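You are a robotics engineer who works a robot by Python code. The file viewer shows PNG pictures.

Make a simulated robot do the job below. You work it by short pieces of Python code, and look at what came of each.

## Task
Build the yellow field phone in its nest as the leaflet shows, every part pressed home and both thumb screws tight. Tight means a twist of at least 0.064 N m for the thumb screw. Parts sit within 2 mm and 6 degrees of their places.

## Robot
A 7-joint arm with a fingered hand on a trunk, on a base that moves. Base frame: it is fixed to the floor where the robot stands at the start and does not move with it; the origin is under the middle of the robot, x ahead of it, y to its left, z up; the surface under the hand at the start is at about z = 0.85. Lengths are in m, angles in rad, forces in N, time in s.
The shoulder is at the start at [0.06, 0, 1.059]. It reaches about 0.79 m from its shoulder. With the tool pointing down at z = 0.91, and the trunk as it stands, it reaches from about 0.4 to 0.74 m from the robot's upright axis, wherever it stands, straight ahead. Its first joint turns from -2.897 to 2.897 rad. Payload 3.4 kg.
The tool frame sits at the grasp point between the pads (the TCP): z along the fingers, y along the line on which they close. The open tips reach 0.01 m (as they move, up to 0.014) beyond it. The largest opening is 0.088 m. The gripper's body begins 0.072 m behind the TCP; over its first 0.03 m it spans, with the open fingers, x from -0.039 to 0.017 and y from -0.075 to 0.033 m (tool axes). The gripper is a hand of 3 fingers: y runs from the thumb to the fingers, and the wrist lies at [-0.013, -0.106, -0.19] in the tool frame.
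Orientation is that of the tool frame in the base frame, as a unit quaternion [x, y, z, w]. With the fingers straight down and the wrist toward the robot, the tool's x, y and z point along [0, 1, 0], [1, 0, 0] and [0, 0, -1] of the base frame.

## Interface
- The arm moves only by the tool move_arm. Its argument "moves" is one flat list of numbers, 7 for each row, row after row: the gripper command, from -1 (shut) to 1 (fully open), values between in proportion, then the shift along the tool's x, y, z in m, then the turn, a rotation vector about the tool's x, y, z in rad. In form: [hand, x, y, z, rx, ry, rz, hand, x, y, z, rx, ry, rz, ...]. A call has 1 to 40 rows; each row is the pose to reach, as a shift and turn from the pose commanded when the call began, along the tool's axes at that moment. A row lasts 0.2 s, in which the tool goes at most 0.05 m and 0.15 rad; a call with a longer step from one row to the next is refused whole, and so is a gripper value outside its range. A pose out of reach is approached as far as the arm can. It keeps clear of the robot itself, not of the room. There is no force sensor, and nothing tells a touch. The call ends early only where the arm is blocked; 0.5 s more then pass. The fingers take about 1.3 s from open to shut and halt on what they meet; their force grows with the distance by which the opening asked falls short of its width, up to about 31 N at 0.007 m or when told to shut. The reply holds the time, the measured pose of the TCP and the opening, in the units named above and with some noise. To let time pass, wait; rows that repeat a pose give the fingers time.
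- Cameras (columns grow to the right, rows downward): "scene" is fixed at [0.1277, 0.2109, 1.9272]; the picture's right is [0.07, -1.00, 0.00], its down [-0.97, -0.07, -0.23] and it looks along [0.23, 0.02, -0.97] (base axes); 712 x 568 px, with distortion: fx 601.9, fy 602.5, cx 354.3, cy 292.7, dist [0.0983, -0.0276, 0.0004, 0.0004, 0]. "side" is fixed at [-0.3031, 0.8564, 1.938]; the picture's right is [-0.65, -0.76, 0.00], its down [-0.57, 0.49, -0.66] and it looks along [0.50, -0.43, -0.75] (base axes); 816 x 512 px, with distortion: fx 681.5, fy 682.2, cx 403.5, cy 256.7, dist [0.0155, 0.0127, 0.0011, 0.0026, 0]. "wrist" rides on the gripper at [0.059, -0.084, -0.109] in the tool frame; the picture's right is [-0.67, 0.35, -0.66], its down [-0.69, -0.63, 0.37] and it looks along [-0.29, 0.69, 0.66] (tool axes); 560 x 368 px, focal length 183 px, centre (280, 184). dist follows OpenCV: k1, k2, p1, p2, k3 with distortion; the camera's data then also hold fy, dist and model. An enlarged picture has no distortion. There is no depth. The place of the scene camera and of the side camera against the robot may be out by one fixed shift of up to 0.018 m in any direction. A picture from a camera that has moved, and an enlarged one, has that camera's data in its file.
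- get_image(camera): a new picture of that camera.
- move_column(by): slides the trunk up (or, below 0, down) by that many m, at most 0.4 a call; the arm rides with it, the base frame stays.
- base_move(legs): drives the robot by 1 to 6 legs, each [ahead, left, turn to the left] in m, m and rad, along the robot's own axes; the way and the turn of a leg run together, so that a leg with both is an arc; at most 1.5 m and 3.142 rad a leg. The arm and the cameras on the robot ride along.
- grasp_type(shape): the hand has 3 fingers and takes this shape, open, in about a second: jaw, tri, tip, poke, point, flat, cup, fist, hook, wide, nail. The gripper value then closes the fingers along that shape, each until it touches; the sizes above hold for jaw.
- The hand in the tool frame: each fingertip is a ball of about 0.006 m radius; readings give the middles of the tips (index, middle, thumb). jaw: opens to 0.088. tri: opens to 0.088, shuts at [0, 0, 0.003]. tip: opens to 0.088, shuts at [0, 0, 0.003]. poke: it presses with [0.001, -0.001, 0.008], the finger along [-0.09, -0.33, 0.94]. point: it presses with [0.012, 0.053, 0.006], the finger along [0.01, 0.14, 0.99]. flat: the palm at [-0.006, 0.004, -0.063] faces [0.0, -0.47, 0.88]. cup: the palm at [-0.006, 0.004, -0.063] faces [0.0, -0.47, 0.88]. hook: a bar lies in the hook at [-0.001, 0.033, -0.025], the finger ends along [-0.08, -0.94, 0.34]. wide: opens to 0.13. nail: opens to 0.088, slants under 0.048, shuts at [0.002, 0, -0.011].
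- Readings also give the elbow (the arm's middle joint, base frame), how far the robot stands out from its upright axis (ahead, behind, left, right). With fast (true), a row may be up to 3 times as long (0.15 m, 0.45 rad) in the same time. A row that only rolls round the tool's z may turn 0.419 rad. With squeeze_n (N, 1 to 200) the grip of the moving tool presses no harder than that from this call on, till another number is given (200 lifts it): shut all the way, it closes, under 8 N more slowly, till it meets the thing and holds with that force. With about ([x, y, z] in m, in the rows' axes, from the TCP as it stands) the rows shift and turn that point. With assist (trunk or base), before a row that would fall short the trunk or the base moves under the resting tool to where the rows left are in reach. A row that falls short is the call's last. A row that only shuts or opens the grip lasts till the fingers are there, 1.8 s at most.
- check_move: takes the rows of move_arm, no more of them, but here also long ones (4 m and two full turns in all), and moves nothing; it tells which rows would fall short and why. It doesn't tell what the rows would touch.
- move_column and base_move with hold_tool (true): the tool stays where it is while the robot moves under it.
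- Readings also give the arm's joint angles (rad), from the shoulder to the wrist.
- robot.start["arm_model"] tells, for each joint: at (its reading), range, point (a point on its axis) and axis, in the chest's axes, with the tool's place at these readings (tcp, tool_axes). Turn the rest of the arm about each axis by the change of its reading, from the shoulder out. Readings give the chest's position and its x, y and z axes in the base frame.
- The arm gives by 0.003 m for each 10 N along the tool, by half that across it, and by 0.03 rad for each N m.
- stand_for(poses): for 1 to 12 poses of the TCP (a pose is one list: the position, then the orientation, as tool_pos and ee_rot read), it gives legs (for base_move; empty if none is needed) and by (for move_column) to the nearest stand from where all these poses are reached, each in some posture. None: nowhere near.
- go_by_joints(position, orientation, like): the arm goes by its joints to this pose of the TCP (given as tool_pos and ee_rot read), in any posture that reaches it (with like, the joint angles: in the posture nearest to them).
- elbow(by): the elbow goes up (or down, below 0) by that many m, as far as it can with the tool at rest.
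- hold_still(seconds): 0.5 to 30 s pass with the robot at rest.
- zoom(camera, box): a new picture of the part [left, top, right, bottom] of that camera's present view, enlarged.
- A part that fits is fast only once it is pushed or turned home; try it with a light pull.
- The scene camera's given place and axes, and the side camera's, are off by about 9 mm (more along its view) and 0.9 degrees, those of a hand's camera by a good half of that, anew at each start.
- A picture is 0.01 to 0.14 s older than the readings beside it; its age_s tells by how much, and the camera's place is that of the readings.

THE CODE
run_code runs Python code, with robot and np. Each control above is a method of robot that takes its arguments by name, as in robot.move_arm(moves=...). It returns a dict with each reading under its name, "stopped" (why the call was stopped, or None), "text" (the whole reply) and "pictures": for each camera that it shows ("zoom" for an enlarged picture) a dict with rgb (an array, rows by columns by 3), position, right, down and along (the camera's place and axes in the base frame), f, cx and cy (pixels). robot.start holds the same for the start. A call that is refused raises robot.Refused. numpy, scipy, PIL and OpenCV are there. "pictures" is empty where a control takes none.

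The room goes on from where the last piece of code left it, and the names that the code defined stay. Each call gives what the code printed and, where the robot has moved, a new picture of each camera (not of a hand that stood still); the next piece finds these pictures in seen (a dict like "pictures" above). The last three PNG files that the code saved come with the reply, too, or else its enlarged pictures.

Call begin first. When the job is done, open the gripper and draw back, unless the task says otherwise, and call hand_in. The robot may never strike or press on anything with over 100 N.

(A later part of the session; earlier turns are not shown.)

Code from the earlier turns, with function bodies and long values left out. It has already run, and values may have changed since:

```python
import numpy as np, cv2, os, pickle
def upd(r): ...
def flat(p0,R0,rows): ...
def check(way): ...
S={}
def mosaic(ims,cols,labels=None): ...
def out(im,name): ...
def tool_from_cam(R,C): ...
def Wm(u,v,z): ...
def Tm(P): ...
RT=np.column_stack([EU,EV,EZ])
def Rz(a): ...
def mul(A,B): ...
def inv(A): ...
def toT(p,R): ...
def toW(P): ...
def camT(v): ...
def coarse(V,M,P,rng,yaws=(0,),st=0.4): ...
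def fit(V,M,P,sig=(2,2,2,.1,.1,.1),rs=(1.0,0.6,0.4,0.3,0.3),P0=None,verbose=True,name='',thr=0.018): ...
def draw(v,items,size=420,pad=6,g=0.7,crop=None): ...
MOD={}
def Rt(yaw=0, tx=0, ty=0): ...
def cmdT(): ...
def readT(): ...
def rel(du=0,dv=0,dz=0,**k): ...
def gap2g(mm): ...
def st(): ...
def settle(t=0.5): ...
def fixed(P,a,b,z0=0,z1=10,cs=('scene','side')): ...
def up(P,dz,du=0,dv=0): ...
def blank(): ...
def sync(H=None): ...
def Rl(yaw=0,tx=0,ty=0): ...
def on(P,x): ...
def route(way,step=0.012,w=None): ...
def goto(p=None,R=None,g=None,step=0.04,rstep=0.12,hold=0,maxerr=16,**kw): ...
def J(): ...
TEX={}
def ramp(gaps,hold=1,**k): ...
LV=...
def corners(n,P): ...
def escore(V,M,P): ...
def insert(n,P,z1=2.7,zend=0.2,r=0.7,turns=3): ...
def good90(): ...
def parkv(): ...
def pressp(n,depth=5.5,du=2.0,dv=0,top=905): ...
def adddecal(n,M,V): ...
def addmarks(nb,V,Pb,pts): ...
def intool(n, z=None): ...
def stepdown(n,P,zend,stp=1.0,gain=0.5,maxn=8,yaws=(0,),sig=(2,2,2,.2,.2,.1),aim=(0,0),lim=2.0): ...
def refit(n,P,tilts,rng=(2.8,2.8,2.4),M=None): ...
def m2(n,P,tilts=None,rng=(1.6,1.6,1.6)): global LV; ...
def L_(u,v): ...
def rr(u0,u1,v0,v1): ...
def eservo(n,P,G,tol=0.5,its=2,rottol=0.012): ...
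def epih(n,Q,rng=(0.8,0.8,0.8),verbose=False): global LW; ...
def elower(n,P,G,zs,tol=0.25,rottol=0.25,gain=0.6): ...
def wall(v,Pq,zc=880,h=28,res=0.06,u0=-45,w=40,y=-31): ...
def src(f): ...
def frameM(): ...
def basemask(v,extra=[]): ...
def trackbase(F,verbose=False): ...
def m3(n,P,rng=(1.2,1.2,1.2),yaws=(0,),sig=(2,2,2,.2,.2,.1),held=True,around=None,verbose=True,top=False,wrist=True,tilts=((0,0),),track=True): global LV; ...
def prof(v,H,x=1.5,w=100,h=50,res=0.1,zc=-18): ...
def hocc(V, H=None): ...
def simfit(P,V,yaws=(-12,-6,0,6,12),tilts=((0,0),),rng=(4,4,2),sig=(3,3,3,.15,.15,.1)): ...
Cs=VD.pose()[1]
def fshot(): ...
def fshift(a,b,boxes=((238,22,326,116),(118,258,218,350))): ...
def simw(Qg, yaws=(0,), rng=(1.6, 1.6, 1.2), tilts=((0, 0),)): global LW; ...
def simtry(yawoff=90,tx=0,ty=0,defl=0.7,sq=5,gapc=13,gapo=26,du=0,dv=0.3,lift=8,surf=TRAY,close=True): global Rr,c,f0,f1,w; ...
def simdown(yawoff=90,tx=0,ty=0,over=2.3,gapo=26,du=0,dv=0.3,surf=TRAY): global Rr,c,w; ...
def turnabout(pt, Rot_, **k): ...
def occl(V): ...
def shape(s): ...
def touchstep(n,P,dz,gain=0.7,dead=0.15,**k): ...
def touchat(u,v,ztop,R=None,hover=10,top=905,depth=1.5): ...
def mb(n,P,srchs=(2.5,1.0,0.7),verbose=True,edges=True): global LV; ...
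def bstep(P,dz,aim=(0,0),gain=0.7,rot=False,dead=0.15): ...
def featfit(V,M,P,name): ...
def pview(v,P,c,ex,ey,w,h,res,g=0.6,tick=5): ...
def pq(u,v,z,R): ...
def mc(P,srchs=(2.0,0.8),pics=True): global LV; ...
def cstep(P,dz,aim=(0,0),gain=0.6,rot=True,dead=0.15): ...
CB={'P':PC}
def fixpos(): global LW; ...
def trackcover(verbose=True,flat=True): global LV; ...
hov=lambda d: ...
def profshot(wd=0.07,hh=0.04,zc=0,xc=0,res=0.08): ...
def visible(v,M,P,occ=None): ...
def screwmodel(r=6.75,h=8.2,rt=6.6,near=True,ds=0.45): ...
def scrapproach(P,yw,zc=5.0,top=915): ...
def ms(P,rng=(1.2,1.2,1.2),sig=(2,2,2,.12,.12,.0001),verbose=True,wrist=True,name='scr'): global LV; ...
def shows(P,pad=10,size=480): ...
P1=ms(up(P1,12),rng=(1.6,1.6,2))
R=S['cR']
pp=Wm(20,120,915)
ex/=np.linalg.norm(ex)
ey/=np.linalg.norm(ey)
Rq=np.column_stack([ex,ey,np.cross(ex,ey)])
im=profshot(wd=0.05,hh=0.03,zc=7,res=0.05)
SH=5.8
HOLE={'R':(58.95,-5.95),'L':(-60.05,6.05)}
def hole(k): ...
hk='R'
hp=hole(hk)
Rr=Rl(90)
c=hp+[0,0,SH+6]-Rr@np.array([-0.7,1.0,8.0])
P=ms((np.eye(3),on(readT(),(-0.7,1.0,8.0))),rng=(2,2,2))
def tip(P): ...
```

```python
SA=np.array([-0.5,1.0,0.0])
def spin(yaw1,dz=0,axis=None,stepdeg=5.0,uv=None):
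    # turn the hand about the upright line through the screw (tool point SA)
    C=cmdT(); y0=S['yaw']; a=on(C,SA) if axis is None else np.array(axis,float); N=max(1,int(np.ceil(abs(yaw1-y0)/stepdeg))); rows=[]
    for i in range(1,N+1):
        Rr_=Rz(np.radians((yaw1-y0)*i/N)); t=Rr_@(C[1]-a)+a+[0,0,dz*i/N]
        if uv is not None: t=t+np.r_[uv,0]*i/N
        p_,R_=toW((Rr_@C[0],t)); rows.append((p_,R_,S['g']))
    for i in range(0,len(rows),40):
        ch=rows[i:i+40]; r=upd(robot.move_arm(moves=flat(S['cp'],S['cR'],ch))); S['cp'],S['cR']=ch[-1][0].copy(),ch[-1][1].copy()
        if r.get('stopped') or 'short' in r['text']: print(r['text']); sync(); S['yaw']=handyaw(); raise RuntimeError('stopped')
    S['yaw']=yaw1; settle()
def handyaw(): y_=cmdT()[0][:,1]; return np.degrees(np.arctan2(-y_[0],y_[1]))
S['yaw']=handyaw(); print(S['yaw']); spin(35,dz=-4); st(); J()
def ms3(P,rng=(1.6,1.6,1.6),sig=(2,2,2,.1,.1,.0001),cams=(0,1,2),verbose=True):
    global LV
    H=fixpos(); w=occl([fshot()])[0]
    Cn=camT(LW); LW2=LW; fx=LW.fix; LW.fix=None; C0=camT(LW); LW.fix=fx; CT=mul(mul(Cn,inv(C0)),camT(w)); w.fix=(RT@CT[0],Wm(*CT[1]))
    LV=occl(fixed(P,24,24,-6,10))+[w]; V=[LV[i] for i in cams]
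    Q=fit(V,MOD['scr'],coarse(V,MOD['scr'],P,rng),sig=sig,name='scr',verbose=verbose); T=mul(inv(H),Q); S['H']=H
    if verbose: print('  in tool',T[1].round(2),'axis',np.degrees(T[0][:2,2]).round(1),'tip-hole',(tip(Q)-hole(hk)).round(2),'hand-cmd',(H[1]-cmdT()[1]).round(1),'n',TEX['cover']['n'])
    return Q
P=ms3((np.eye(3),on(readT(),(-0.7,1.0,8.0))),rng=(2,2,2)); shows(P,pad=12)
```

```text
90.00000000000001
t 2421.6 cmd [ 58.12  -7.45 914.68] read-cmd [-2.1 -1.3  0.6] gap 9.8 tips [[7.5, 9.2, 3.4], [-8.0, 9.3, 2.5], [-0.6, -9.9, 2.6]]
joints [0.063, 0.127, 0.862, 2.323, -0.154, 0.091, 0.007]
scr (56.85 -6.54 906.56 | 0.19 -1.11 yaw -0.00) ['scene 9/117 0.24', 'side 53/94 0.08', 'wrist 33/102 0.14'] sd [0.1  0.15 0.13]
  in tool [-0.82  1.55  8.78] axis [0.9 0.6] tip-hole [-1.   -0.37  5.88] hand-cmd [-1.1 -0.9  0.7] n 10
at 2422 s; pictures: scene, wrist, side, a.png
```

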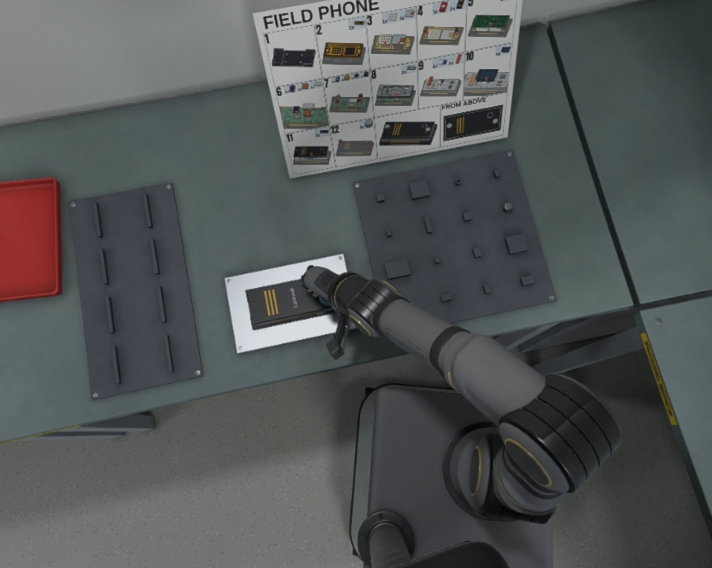

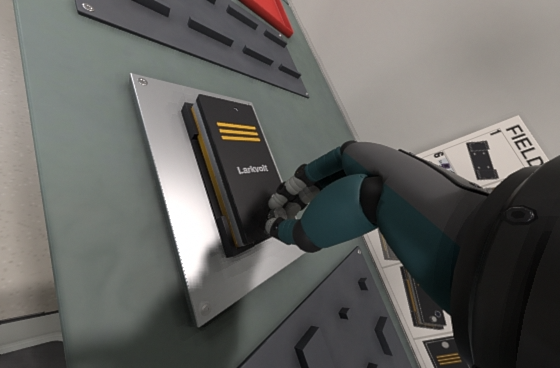

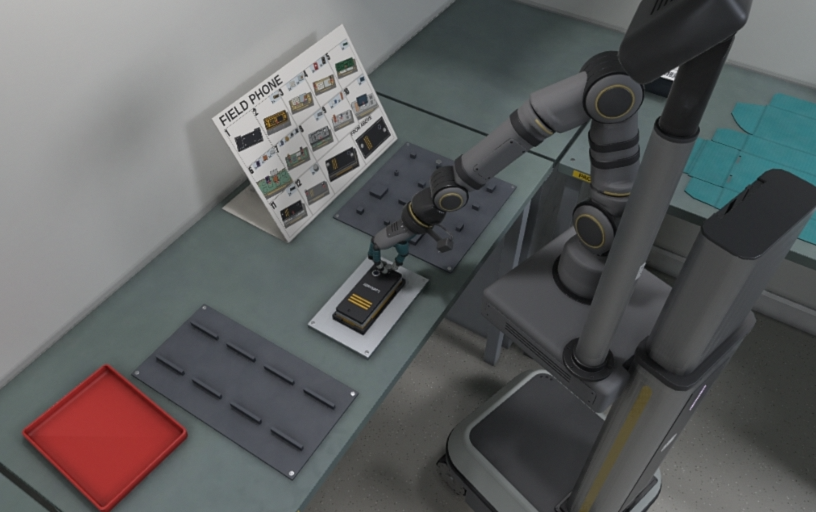

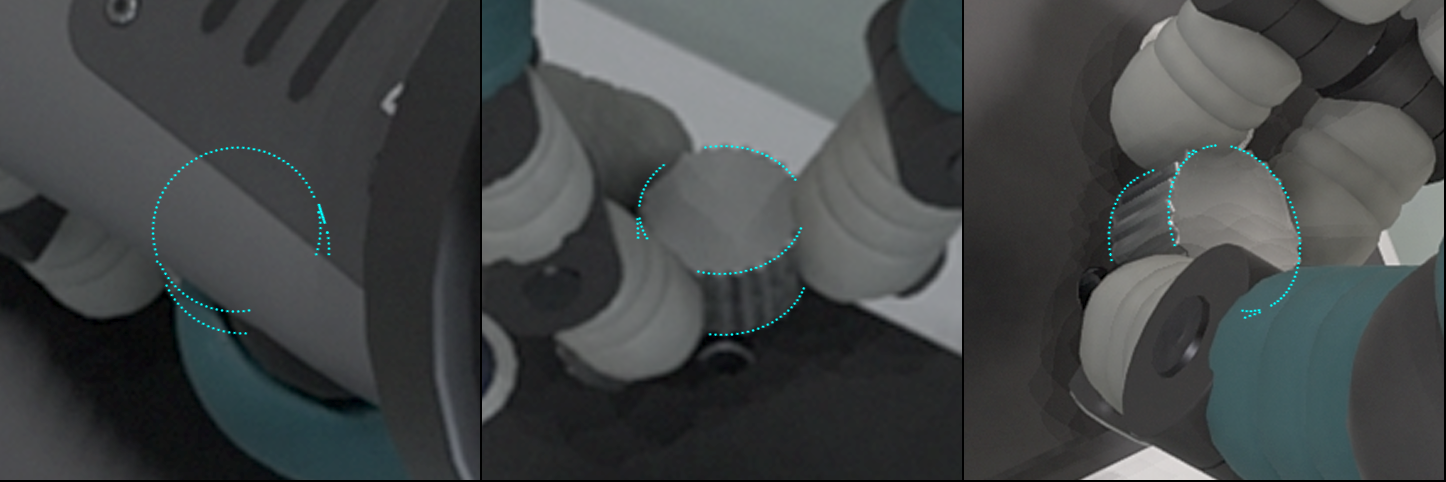

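```python
rel(dz=8,step=0.004); upd(robot.move_column(by=-0.10,hold_tool=True)); settle(); st(); J()
SA=np.array([-0.5,1.2,0.0]); TR=[]
for y_ in (70,100,130,100,70,40,10,-20,-50,-20,10,35):
    spin(y_); 
    try: H=fixpos(); d=on(H,SA)-on(cmdT(),SA); k=TEX['cover']['n']
    except Exception as e: d=np.full(3,np.nan); k=0
    print(y_,'vis-cmd',d.round(1),k,'read-cmd',(Tm(S['p'])-Tm(S['cp'])).round(1),S['r']['joint angles'],S['r']['finger_gap'])
blank()
```

```text
t 2424.8 cmd [ 58.12  -7.45 922.68] read-cmd [-0.2  0.1  1.1] gap 9.8 tips [[7.5, 9.2, 3.4], [-7.3, 9.5, 1.8], [0.2, -11.2, 2.4]]
joints [0.548, 0.061, 1.335, 2.295, 0.124, 0.195, -0.248]
70 vis-cmd [0.3 0.5 1.1] 9 read-cmd [0.3 2.1 0.3] [0.616, 0.515, 1.377, 2.138, -0.035, 0.45, -0.867] 0.0099
100 vis-cmd [ 0.5  0.7 -0.1] 2 read-cmd [0.1 0.5 0. ] [0.473, 0.803, 1.328, 1.897, -0.195, 0.836, -1.229] 0.0098
pfit: nothing seen
130 vis-cmd [-0.1  0.9  0.5] 2 read-cmd [-0.9 -0.5 -0.4] [0.269, 0.983, 1.299, 1.623, -0.305, 1.244, -1.566] 0.0092
100 vis-cmd [ 2.5  1.1 -0.9] 2 read-cmd [0.8 0.4 0.1] [0.475, 0.796, 1.326, 1.899, -0.188, 0.836, -1.237] 0.0093
70 vis-cmd [0.2 0.6 0.3] 8 read-cmd [-0.1  1.4 -0.9] [0.611, 0.517, 1.37, 2.135, -0.031, 0.454, -0.876] 0.0088
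40 vis-cmd [-0.1 -0.3  1.4] 10 read-cmd [-0.9 -0.4  0.9] [0.606, 0.112, 1.379, 2.279, 0.206, 0.22, -0.447] 0.0088
10 vis-cmd [-0.1 -0.1  0.7] 11 read-cmd [ 0.2 -0.6  1.3] [0.171, 0.052, 1.115, 2.283, -0.946, 0.393, 1.272] 0.0087
-20 vis-cmd [ 0.5 -0.7  1.5] 11 read-cmd [ 0.4 -0.7  2. ] [-0.072, 0.265, 1.072, 2.142, -1.122, 0.937, 1.894] 0.0095
-50 vis-cmd [-0.4  0.1  0.4] 11 read-cmd [0.8 1.4 0.2] [-0.328, 0.476, 0.922, 1.901, -1.037, 1.353, 2.271] 0.0078
-20 vis-cmd [-0.1 -0.5  1.1] 11 read-cmd [ 0.6 -0.   0.9] [-0.08, 0.265, 1.063, 2.142, -1.122, 0.935, 1.902] 0.0087
10 vis-cmd [0.  0.4 1. ] 11 read-cmd [-0.1  0.8 -1. ] [0.185, 0.049, 1.131, 2.285, -0.953, 0.393, 1.283] 0.0087
35 vis-cmd [ 0.9 -0.3  0.2] 10 read-cmd [0.9 0.6 0. ] [0.628, 0.082, 1.422, 2.297, -0.012, 0.192, -0.126] 0.0087
at 2453 s; pictures: scene, wrist, side, a.png
```

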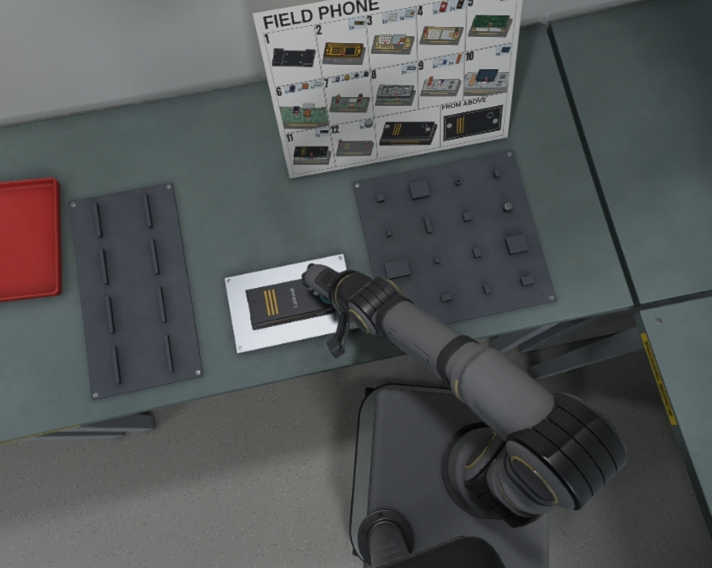

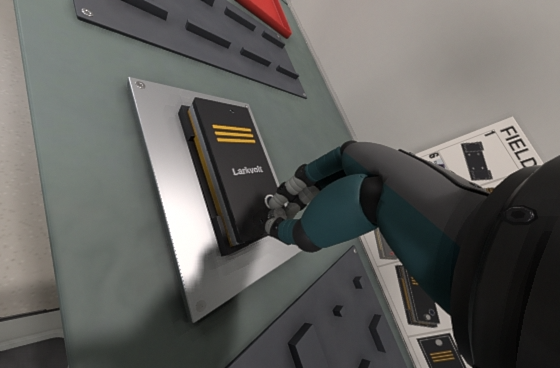

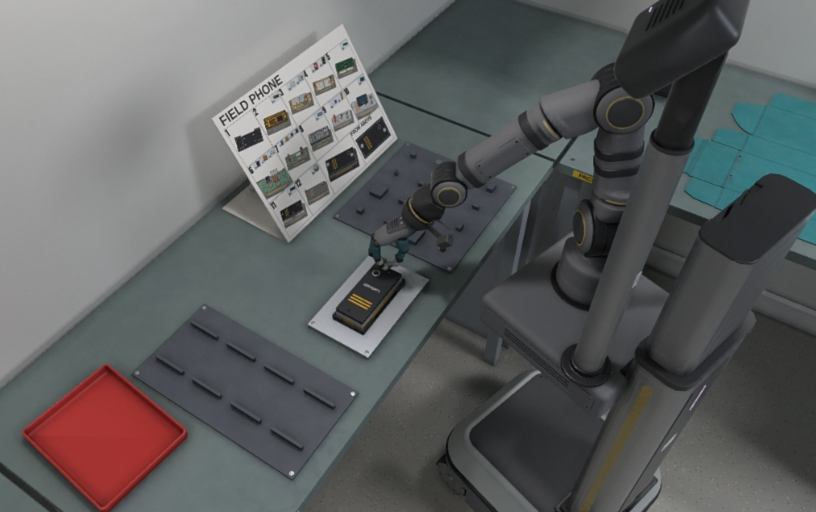

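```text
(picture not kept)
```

```python
print(S['r']['trunk travel left (down, up)'])
ST=np.array([-0.6,1.3,8.4])
def sm(verbose=True):
    H=fixpos(); P=ms3((np.eye(3),on(H,ST)),rng=(1.2,1.2,1.2),sig=(1,1,.5,.05,.05,.0001),cams=(1,2),verbose=verbose); return P
P=sm(); e=tip(P)-hole(hk); rel(-e[0]*0.8,-e[1]*0.8,4-e[2],step=0.003); settle(); P=sm()
for k in range(6):
    e=tip(P)-hole(hk)
    if e[2]<1.0: break
    d=-e[:2]*np.where(abs(e[:2])>1,0.85,0.55)*(abs(e[:2])>0.15); rel(d[0],d[1],-min(1.1,max(0.5,e[2]-0.6)),step=0.0007); settle(); P=sm()
shows(P,pad=10)
```

```text
[-0.51, 0.08]
scr (58.80 -6.53 914.06 | -1.05 -0.18 yaw 0.00) ['side 40/94 0.12', 'wrist 41/100 0.11'] sd [0.11 0.18 0.17]
  in tool [-0.45  1.17  8.85] axis [-0.7  0.8] tip-hole [ 0.86 -0.49 13.38] hand-cmd [ 0.9 -0.3  0.2] n 10
scr (56.83 -6.19 905.93 | -1.67 -0.85 yaw 0.01) ['side 50/101 0.08', 'wrist 41/109 0.10'] sd [0.11 0.16 0.14]
  in tool [-0.46  1.09  8.95] axis [-0.5  1.7] tip-hole [-1.04 -0.22  5.25] hand-cmd [-0.4 -0.3  1.6] n 10
scr (58.28 -5.93 904.68 | -1.00 -0.93 yaw 0.01) ['side 48/95 0.10', 'wrist 47/102 0.09'] sd [0.1  0.16 0.15]
  in tool [-0.5   1.11  8.96] axis [-0.   1.2] tip-hole [0.42 0.12 4.  ] hand-cmd [ 0.1 -0.2  1.4] n 10
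scr (58.58 -5.96 902.88 | 3.32 -1.26 yaw -0.04) ['side 37/85 0.14', 'wrist 38/88 0.11'] sd [0.1  0.17 0.15]
  in tool [-0.61  1.05  9.08] axis [ 2.7 -2.2] tip-hole [0.76 0.52 2.2 ] hand-cmd [ 0.6 -0.2  0.9] n 10
scr (57.95 -5.57 901.95 | -0.18 -1.44 yaw 0.00) ['side 48/96 0.10', 'wrist 40/98 0.10'] sd [0.1  0.16 0.15]
  in tool [-0.7   1.16  9.14] axis [0.9 0.8] tip-hole [0.14 0.56 1.26] hand-cmd [0.3 0.3 1.1] n 10
scr (58.19 -6.32 901.16 | 3.09 -0.62 yaw -0.02) ['side 42/98 0.14', 'wrist 44/106 0.11'] sd [0.1  0.15 0.14]
  in tool [-0.85  1.17  9.1 ] axis [ 2.  -2.3] tip-hole [0.3  0.14 0.48] hand-cmd [ 0.4 -0.2  0.9] n 10
at 2460 s; pictures: scene, wrist, side, a.png
```

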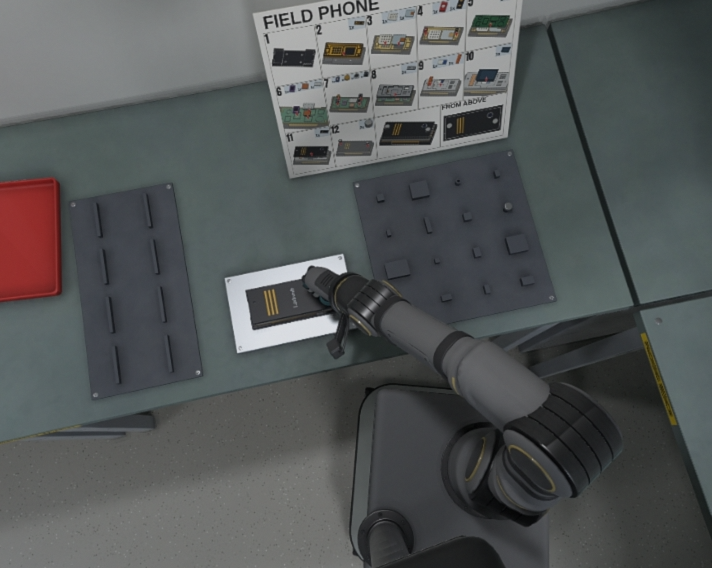

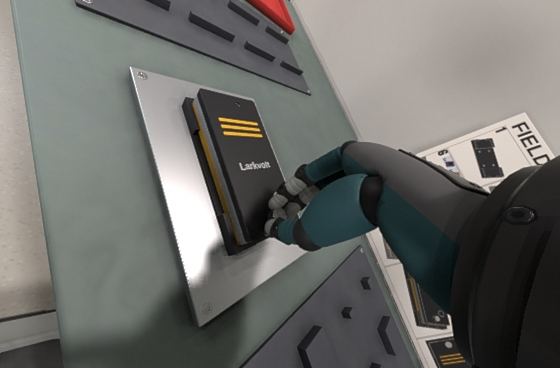

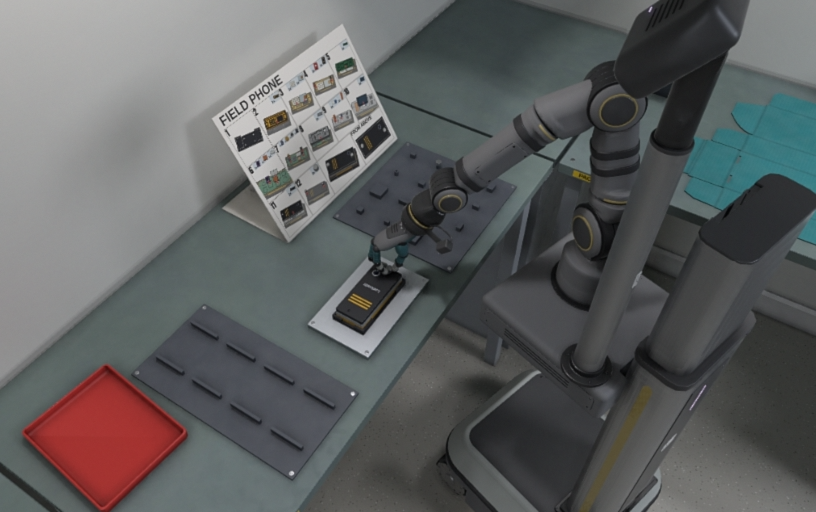

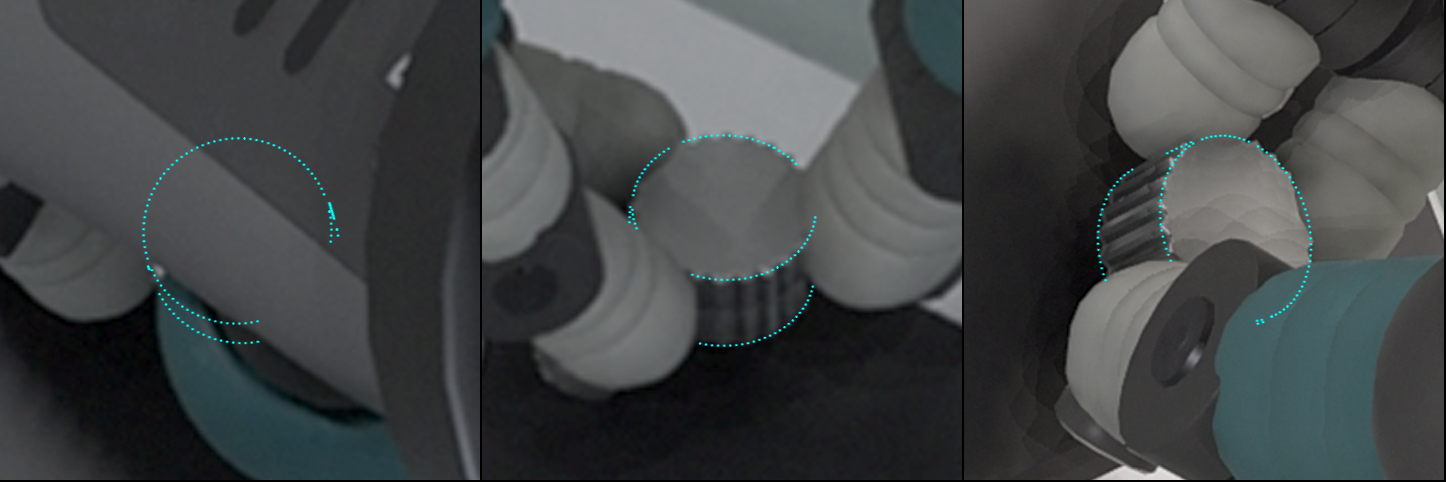

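```python
ST=np.array([-0.6,1.15,9.0])
for k in range(5):
    e=tip(P)-hole(hk); d=-e[:2]*0.4*(abs(e[:2])>0.3); rel(d[0],d[1],-0.9,step=0.0007); settle(); P=sm()
    if S['H'][1][2]-cmdT()[1][2]>2.4: break
st(); shows(P,pad=10)
```

```text
scr (58.51 -6.12 900.33 | 2.91 -0.40 yaw -0.01) ['side 47/86 0.10', 'wrist 42/97 0.10'] sd [0.11 0.15 0.15]
  in tool [-0.81  1.13  9.04] axis [ 1.8 -2.3] tip-hole [ 0.6   0.32 -0.35] hand-cmd [0.8 0.  0.9] n 10
scr (57.46 -6.71 899.44 | 3.68 -2.02 yaw -0.06) ['side 37/92 0.15', 'wrist 42/98 0.10'] sd [0.1  0.17 0.15]
  in tool [-0.7   1.46  9.15] axis [ 3.5 -2. ] tip-hole [-0.29 -0.19 -1.23] hand-cmd [ 0.3 -0.6  1. ] n 10
scr (57.78 -5.99 898.11 | 0.81 0.84 yaw 0.01) ['side 53/96 0.11', 'wrist 37/101 0.10'] sd [0.12 0.16 0.14]
  in tool [-1.07  1.65  9.21] axis [-0.5 -1.3] tip-hole [-0.26  0.24 -2.58] hand-cmd [ 0.4 -0.3  0.7] n 10
scr (57.74 -5.85 897.57 | -0.44 1.40 yaw -0.01) ['side 50/89 0.07', 'wrist 39/96 0.11'] sd [0.11 0.16 0.15]
  in tool [-0.99  1.85  9.35] axis [-1.7 -0.6] tip-hole [-0.35  0.25 -3.11] hand-cmd [ 0.5 -0.3  1.2] n 10
scr (57.78 -5.81 897.42 | -0.34 1.14 yaw -0.00) ['side 47/92 0.08', 'wrist 43/97 0.11'] sd [0.13 0.16 0.16]
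  in tool [-0.95  1.98  8.18] axis [-1.4 -0.5] tip-hole [-0.29  0.3  -3.26] hand-cmd [ 0.5 -0.3  0.8] n 10
t 2466.9 cmd [ 57.57  -7.66 904.84] read-cmd [ 0.8 -0.8  1.2] gap 9.9 tips [[6.6, 8.5, 3.1], [-7.7, 10.2, 2.7], [-1.0, -10.4, 1.9]]
at 2467 s; pictures: scene, wrist, side, a.png
```

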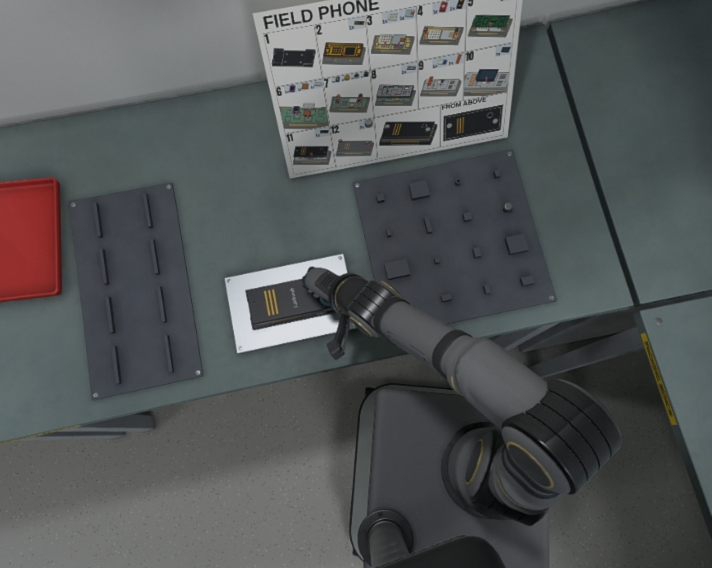

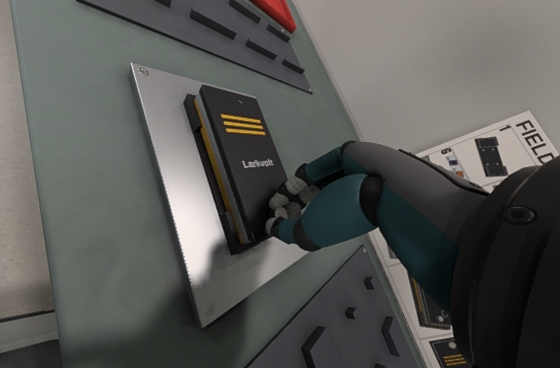

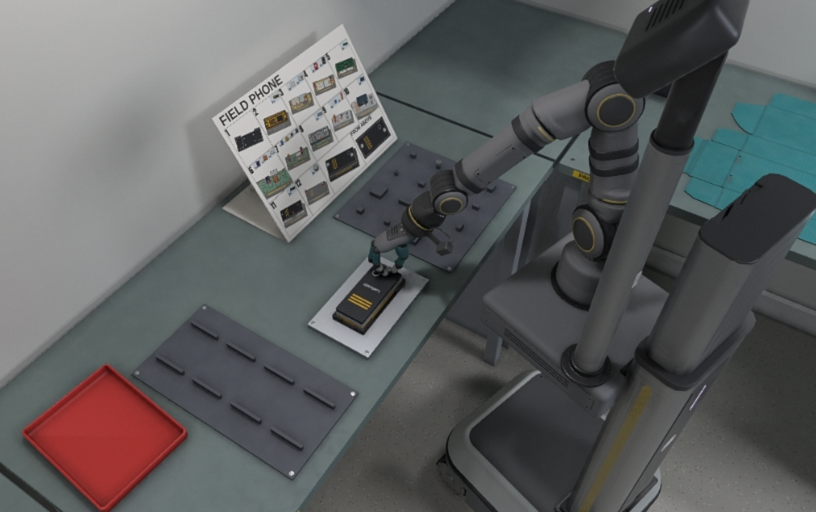

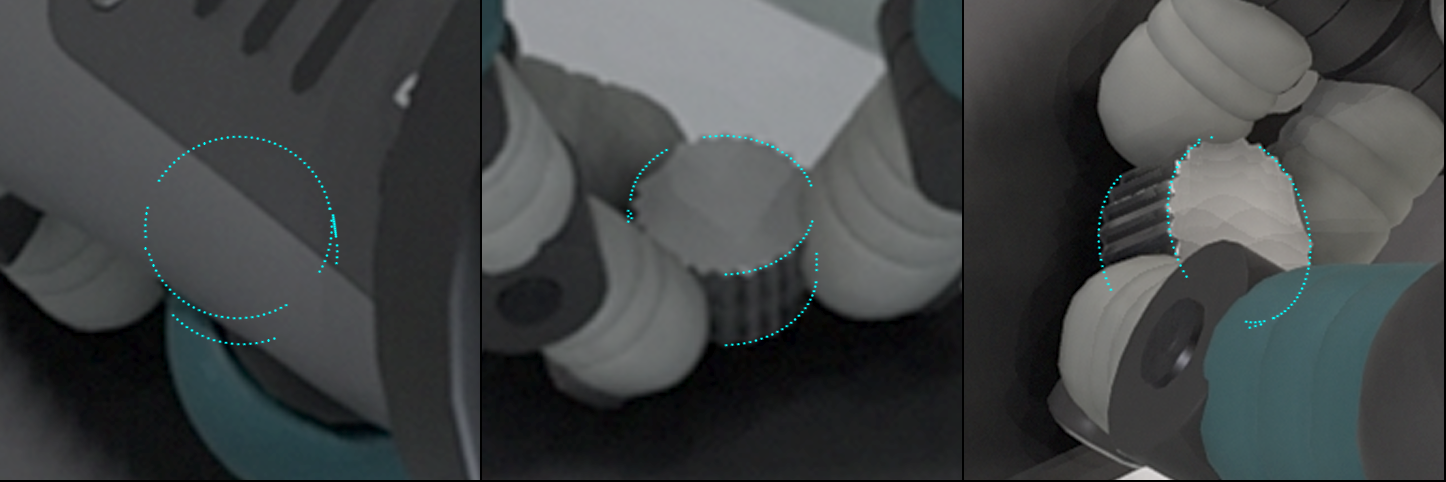

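```python
AX=hole(hk)+[0,0,0]; print('axis vs SA',(on(cmdT(),SA)-AX).round(1))
spin(-65,stepdeg=4); st(); J()
trackcover(); P=ms3(P,rng=(0.8,0.8,0.8),sig=(1,1,1,.05,.05,.0001),cams=(0,1,2)); shows(P,pad=12)
```

```text
axis vs SA [-0.7 -0.2 10. ]
t 2473.0 cmd [ 55.99  -6.45 904.84] read-cmd [ 0.5 -0.4  0.9] gap 10.2 tips [[6.6, 8.5, 3.1], [-6.9, 10.2, 2.0], [-1.0, -10.4, 1.9]]
joints [-0.71, 0.489, 0.48, 1.784, -0.82, 1.361, 2.379]
cover (-1.07 -0.30 888.00 | -0.00 0.07 yaw 0.01) ['side 11/11 0.01'] sd [0.85 0.62 1.29] [0.17 0.14 0.07]
scr (57.88 -6.09 897.12 | -1.07 2.94 yaw -0.03) ['scene 3/99 0.31', 'side 21/112 0.09', 'wrist 39/100 0.11'] sd [0.19 0.13 0.17]
  in tool [-0.21  2.04  8.45] axis [-0.3  3.4] tip-hole [-0.3   0.04 -3.67] hand-cmd [-0.1 -0.3  0.7] n 11
at 2473 s; pictures: scene, wrist, side, a.png
```

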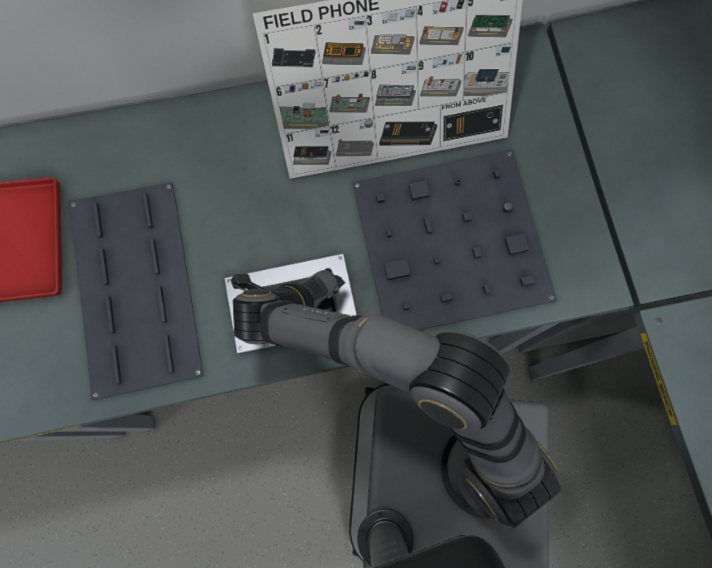

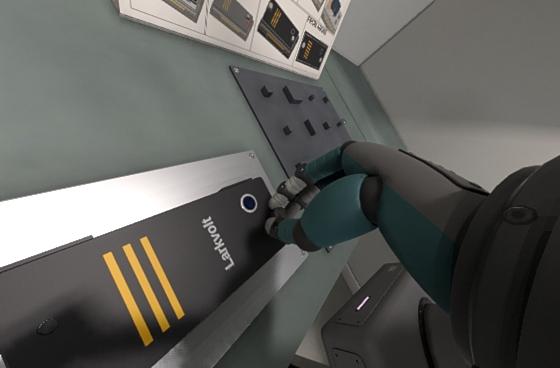

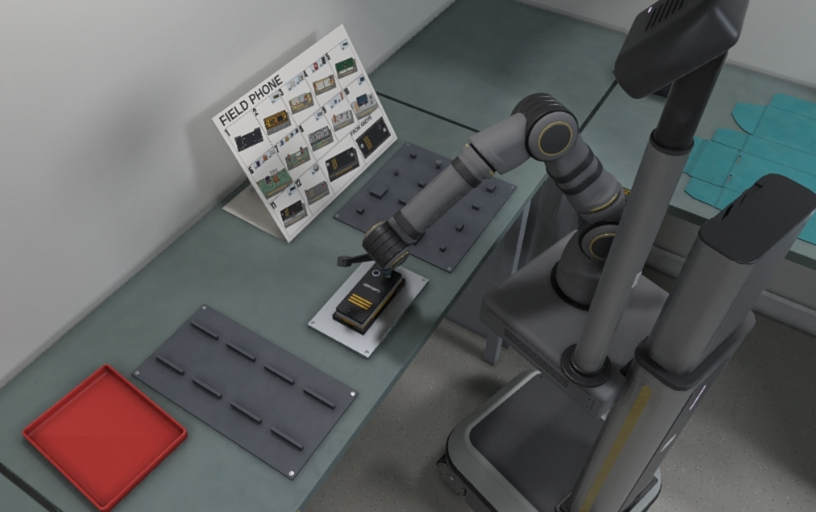

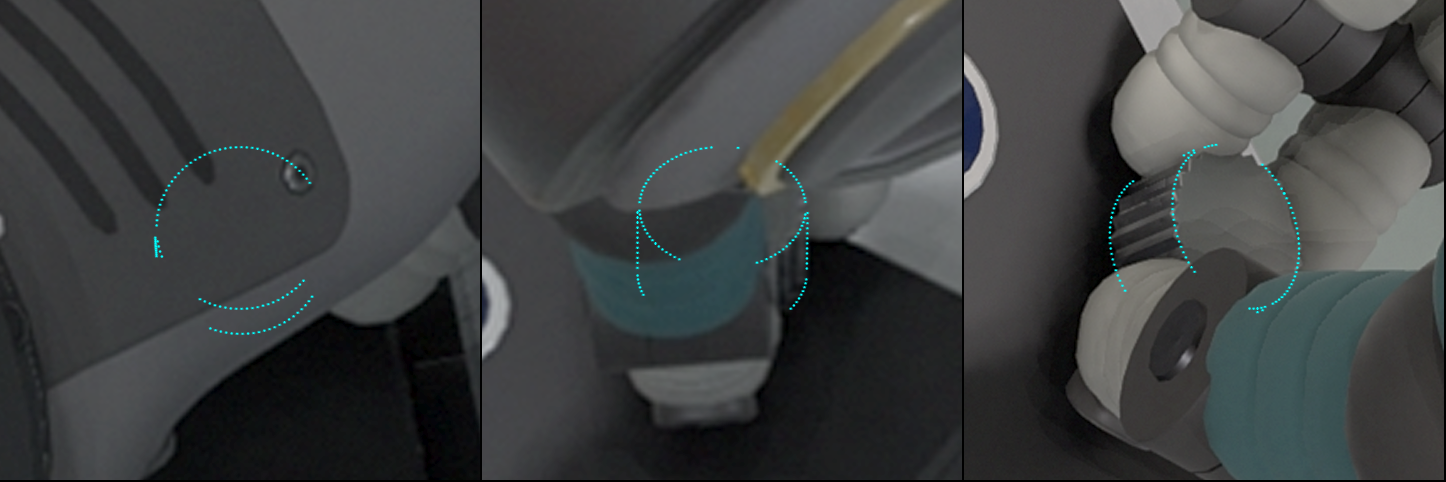

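```python
import inspect,os
print(os.listdir('/workdir')[-60:])
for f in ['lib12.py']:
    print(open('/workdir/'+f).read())
print(S)
st()
```

```text
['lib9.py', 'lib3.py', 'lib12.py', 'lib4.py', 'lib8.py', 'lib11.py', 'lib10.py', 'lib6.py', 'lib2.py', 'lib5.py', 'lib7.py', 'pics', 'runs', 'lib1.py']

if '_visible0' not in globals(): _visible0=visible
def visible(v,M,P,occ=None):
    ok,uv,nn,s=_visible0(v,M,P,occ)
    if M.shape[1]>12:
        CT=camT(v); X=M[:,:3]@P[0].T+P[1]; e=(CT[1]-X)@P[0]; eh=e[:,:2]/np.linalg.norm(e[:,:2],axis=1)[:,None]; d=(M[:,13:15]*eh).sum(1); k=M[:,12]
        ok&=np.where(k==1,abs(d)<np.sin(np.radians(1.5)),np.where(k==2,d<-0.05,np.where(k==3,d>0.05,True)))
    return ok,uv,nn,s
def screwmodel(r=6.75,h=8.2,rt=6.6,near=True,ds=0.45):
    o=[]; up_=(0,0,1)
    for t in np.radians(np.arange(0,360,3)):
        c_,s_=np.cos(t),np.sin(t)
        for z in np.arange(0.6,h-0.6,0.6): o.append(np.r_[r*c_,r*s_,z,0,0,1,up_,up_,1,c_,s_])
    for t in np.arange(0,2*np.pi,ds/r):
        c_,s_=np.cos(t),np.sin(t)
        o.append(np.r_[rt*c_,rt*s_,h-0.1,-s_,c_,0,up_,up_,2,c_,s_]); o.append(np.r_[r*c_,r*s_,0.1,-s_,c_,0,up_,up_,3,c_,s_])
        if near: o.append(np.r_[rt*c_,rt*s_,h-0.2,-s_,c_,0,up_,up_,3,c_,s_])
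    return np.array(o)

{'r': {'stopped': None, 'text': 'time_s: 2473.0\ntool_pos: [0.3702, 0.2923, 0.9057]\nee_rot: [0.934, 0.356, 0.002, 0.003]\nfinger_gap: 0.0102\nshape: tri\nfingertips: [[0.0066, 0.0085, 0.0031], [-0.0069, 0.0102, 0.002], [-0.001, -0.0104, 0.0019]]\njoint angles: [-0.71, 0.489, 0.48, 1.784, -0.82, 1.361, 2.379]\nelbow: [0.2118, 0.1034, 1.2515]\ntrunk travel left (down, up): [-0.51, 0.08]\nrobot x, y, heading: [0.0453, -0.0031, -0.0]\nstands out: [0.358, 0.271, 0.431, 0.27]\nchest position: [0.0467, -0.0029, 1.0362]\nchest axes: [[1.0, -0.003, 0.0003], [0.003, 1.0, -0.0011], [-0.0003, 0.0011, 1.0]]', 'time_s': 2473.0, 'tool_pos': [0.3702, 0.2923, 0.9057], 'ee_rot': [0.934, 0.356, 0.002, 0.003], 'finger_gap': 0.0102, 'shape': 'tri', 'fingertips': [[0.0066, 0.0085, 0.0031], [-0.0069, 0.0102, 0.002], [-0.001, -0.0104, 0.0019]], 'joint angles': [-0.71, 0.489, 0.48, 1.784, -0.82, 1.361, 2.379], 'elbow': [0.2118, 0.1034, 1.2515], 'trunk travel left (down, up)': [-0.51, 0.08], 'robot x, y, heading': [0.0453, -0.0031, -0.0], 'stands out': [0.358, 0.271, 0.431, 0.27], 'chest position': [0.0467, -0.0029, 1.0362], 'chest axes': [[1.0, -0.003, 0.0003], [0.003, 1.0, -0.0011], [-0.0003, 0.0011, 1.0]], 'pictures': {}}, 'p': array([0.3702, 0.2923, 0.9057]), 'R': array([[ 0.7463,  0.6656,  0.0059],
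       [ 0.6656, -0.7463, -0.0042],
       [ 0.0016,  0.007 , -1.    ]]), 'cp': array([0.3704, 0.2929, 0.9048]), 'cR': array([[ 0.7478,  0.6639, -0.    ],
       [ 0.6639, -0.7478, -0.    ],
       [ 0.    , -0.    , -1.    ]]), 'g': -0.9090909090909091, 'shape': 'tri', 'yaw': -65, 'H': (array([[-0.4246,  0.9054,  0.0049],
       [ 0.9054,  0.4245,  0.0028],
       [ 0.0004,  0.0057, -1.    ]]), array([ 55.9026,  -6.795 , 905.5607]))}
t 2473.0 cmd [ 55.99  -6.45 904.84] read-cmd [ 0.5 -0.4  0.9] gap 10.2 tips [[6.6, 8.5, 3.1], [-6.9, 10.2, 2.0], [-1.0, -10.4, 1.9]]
at 2473 s; pictures: none, as the robot has not moved
```

```python
import inspect
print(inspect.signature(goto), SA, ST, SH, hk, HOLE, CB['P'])
P0=sm(); a=fshot()
rel(dz=1.5,step=0.001); settle(); st()
P1=sm(); b=fshot(); print(fshift(a,b))
shows(P1)
rel(dz=-1.5,step=0.001); settle(); st()
```

```text
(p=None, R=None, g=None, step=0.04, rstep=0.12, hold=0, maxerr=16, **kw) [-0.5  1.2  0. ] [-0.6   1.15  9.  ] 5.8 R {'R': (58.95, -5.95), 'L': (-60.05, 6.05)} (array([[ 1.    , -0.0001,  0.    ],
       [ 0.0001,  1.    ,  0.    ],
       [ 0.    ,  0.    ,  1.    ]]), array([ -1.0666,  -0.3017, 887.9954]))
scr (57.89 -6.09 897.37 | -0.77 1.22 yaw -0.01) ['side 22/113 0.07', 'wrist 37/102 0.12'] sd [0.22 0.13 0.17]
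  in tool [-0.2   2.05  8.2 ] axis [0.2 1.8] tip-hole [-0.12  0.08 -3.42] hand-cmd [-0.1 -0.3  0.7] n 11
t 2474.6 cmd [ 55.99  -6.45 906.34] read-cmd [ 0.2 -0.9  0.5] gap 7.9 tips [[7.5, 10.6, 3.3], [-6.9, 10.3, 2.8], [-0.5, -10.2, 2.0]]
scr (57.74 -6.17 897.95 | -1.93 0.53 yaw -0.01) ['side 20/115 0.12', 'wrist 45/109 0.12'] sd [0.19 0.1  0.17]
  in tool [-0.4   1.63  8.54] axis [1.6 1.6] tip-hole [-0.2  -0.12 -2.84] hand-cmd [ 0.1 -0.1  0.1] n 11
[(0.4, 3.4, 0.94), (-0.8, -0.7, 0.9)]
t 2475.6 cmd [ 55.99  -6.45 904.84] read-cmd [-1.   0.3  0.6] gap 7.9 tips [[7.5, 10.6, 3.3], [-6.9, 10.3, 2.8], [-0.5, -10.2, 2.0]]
at 2476 s; pictures: scene, wrist, side, a.png
```

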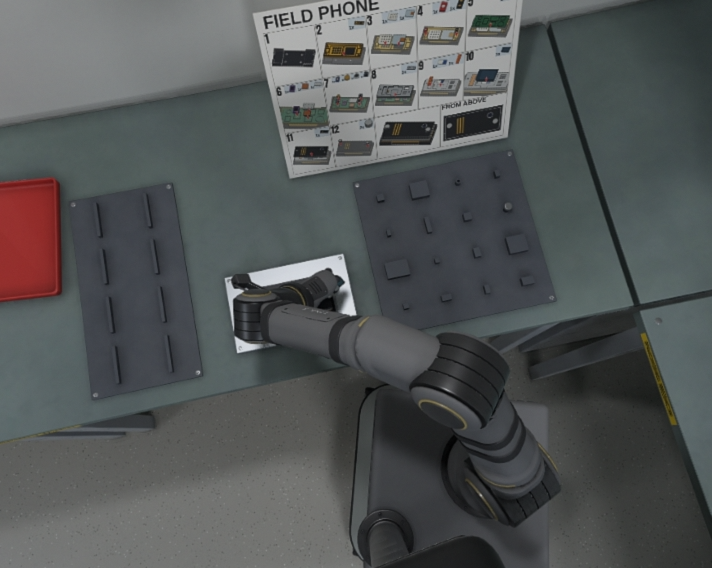

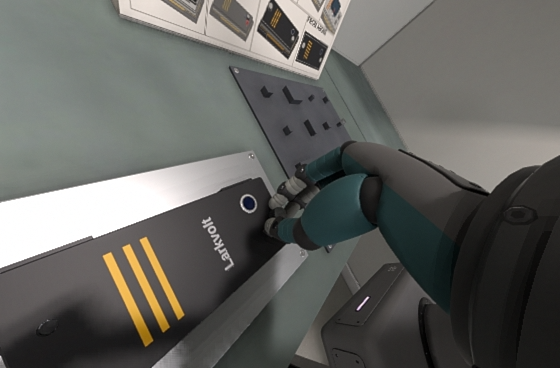

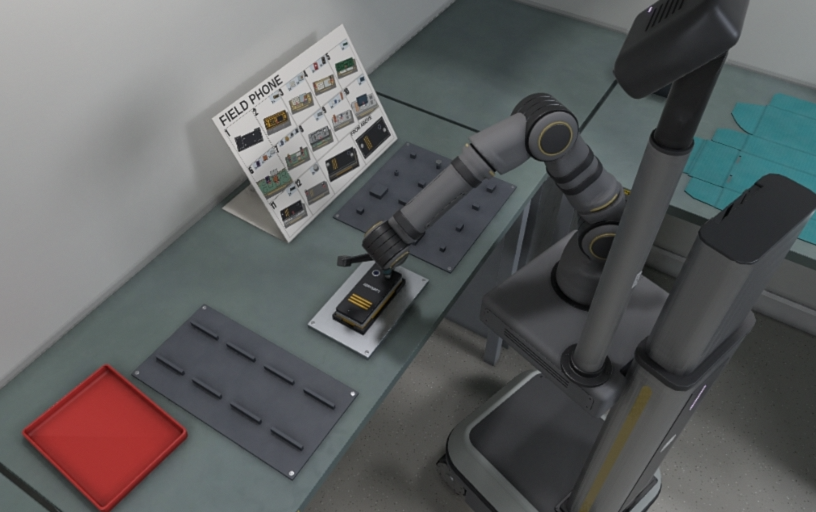

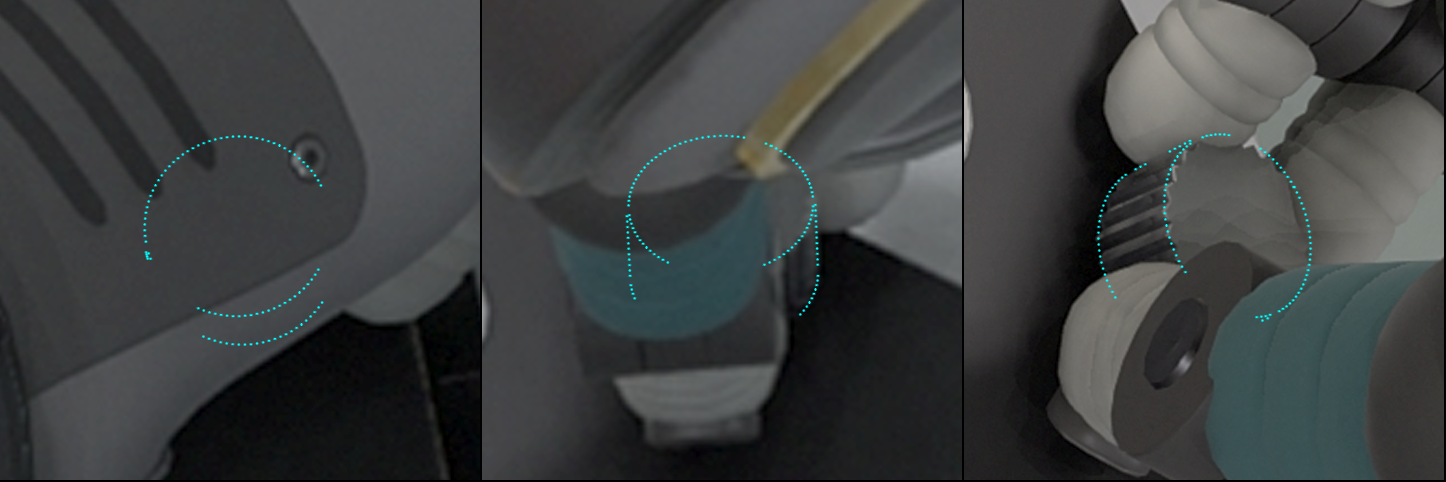

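```python
ramp([14,22],hold=3); st()
rel(dz=2.5,step=0.002); settle()
P=sm()
spin(35,stepdeg=8); st()
trackcover()
P=sm(); shows(P); print(hole(hk))
```

```text
t 2478.2 cmd [ 55.99  -6.45 904.84] read-cmd [-0.2 -0.9  1.1] gap 22.0 tips [[7.4, 17.1, 3.2], [-7.1, 16.9, 3.1], [0.2, -19.5, 2.7]]
scr (57.60 -6.12 897.72 | 0.19 0.80 yaw 0.00) ['side 24/152 0.15', 'wrist 95/164 0.09'] sd [0.13 0.06 0.14]
  in tool [0.42 2.66 9.95] axis [-0.4  1. ] tip-hole [-0.37  0.14 -3.07] hand-cmd [-0.7 -1.2  0.3] n 11
t 2483.4 cmd [ 57.57  -7.66 907.34] read-cmd [-0.2 -0.6 -0.8] gap 22.9 tips [[7.4, 17.1, 3.2], [-7.1, 16.9, 3.1], [0.2, -16.6, 2.3]]
cover (-0.97 -0.22 887.88 | -0.10 0.06 yaw 0.06) ['scene 10/10 0.01', 'side 10/10 0.01'] sd [0.03 0.03 0.06] [0.15 0.13 0.05]
scr (57.90 -6.05 897.68 | -0.60 -0.94 yaw 0.00) ['side 110/167 0.08', 'wrist 91/153 0.10'] sd [0.06 0.08 0.08]
  in tool [-1.67  2.01  9.51] axis [0.6 1. ] tip-hole [ 0.02 -0.   -3.01] hand-cmd [ 0.1 -1.  -0.2] n 10
[ 57.9833  -6.1061 894.8819]
at 2483 s; pictures: scene, wrist, side, a.png
```

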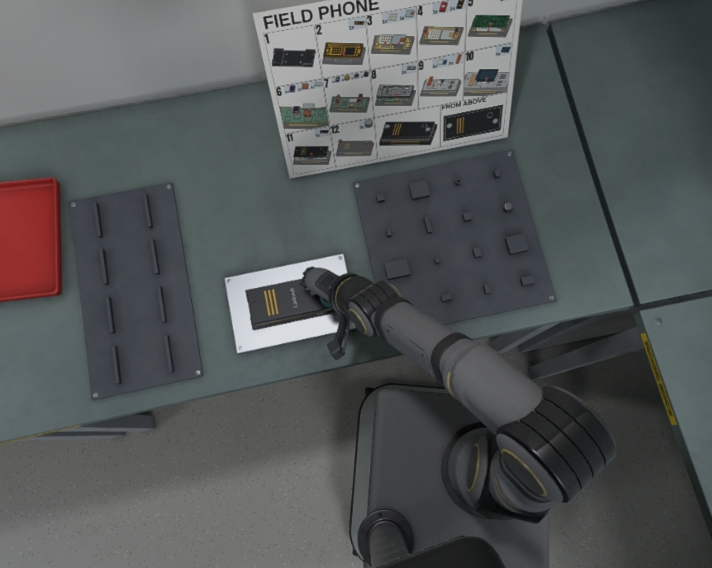

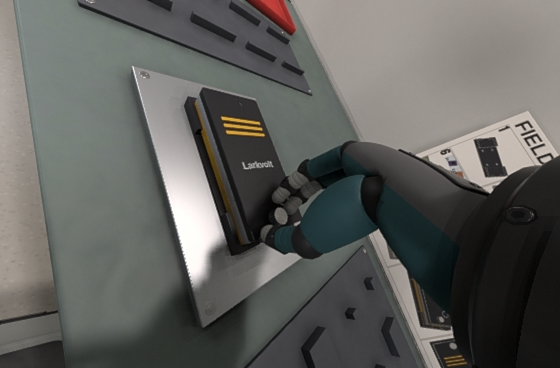

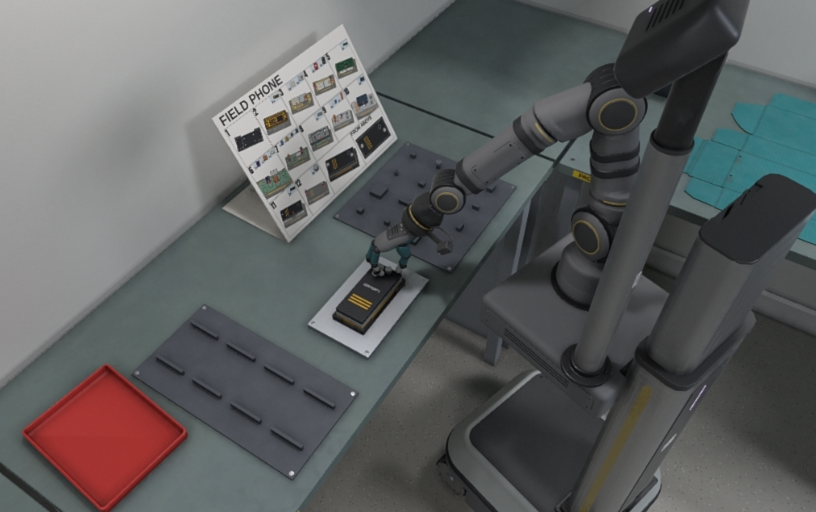

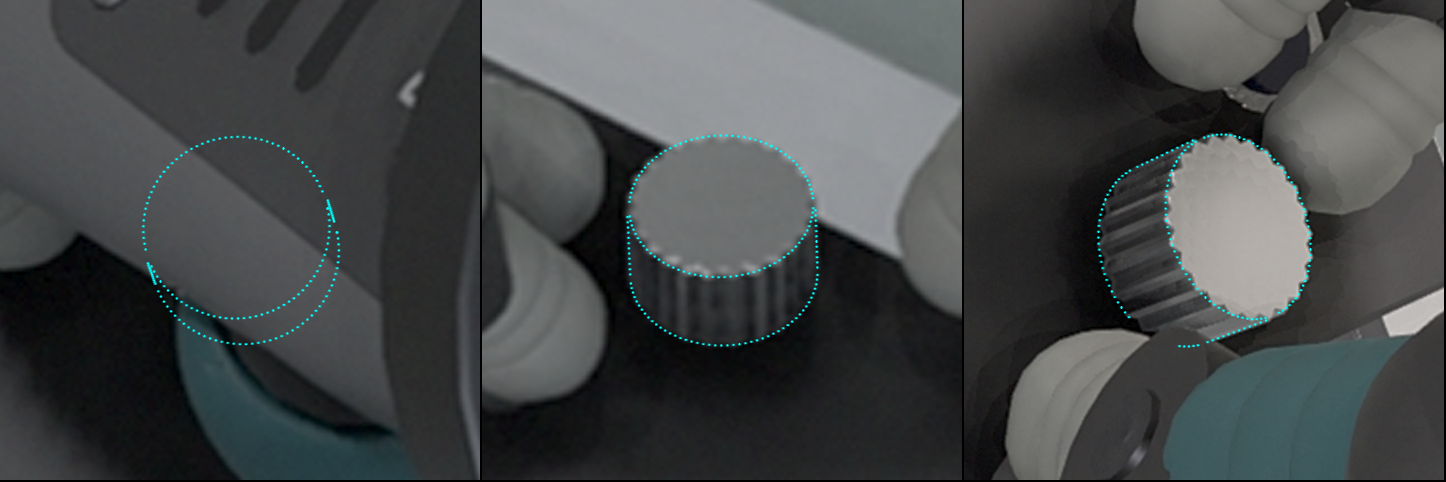

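```python
PS=P
def wscr(P,verbose=True):
    # screw in the tool from the wrist close-up; hand height from the readings
    global LV
    w=occl([fshot()])[0]; H=toT(*tool_from_cam(*w.pose()))
    w.Q=fit([w],MOD['scr'],coarse([w],MOD['scr'],P,(2,2,1.2)),sig=(2,2,.3,.02,.02,.0001),name='  wrist',verbose=verbose); w.T=mul(inv(H),w.Q); LV=[w]
    if verbose: print('  in tool',w.T[1].round(2))
    return w
spin(110,stepdeg=8,axis=hole(hk)); st()
w=wscr(PS); 
P=sm(); shows(P)
```

```text
t 2486.4 cmd [ 59.38  -6.91 907.34] read-cmd [ 0.5  1.6 -0.1] gap 22.9 tips [[7.4, 17.1, 3.2], [-7.1, 16.9, 3.1], [0.2, -16.6, 2.3]]
  wrist (58.20 -7.08 897.37 | -0.19 -0.21 yaw 0.00) ['wrist 107/165 0.11'] sd [0.25 0.09 0.26]
  in tool [-1.61  2.81 11.09]
pfit: nothing seen
pfit: nothing seen
scr (61.23 -7.71 900.39 | 0.74 -1.69 yaw -0.01) ['side 37/157 0.20', 'wrist 80/163 0.10'] sd [0.1  0.08 0.08]
  in tool [0.03 0.17 8.08] axis [0.2 1.7] tip-hole [ 3.42 -1.53 -0.29] hand-cmd [ 2.  -0.7  1.1] n 10
at 2486 s; pictures: scene, wrist, side, a.png
```

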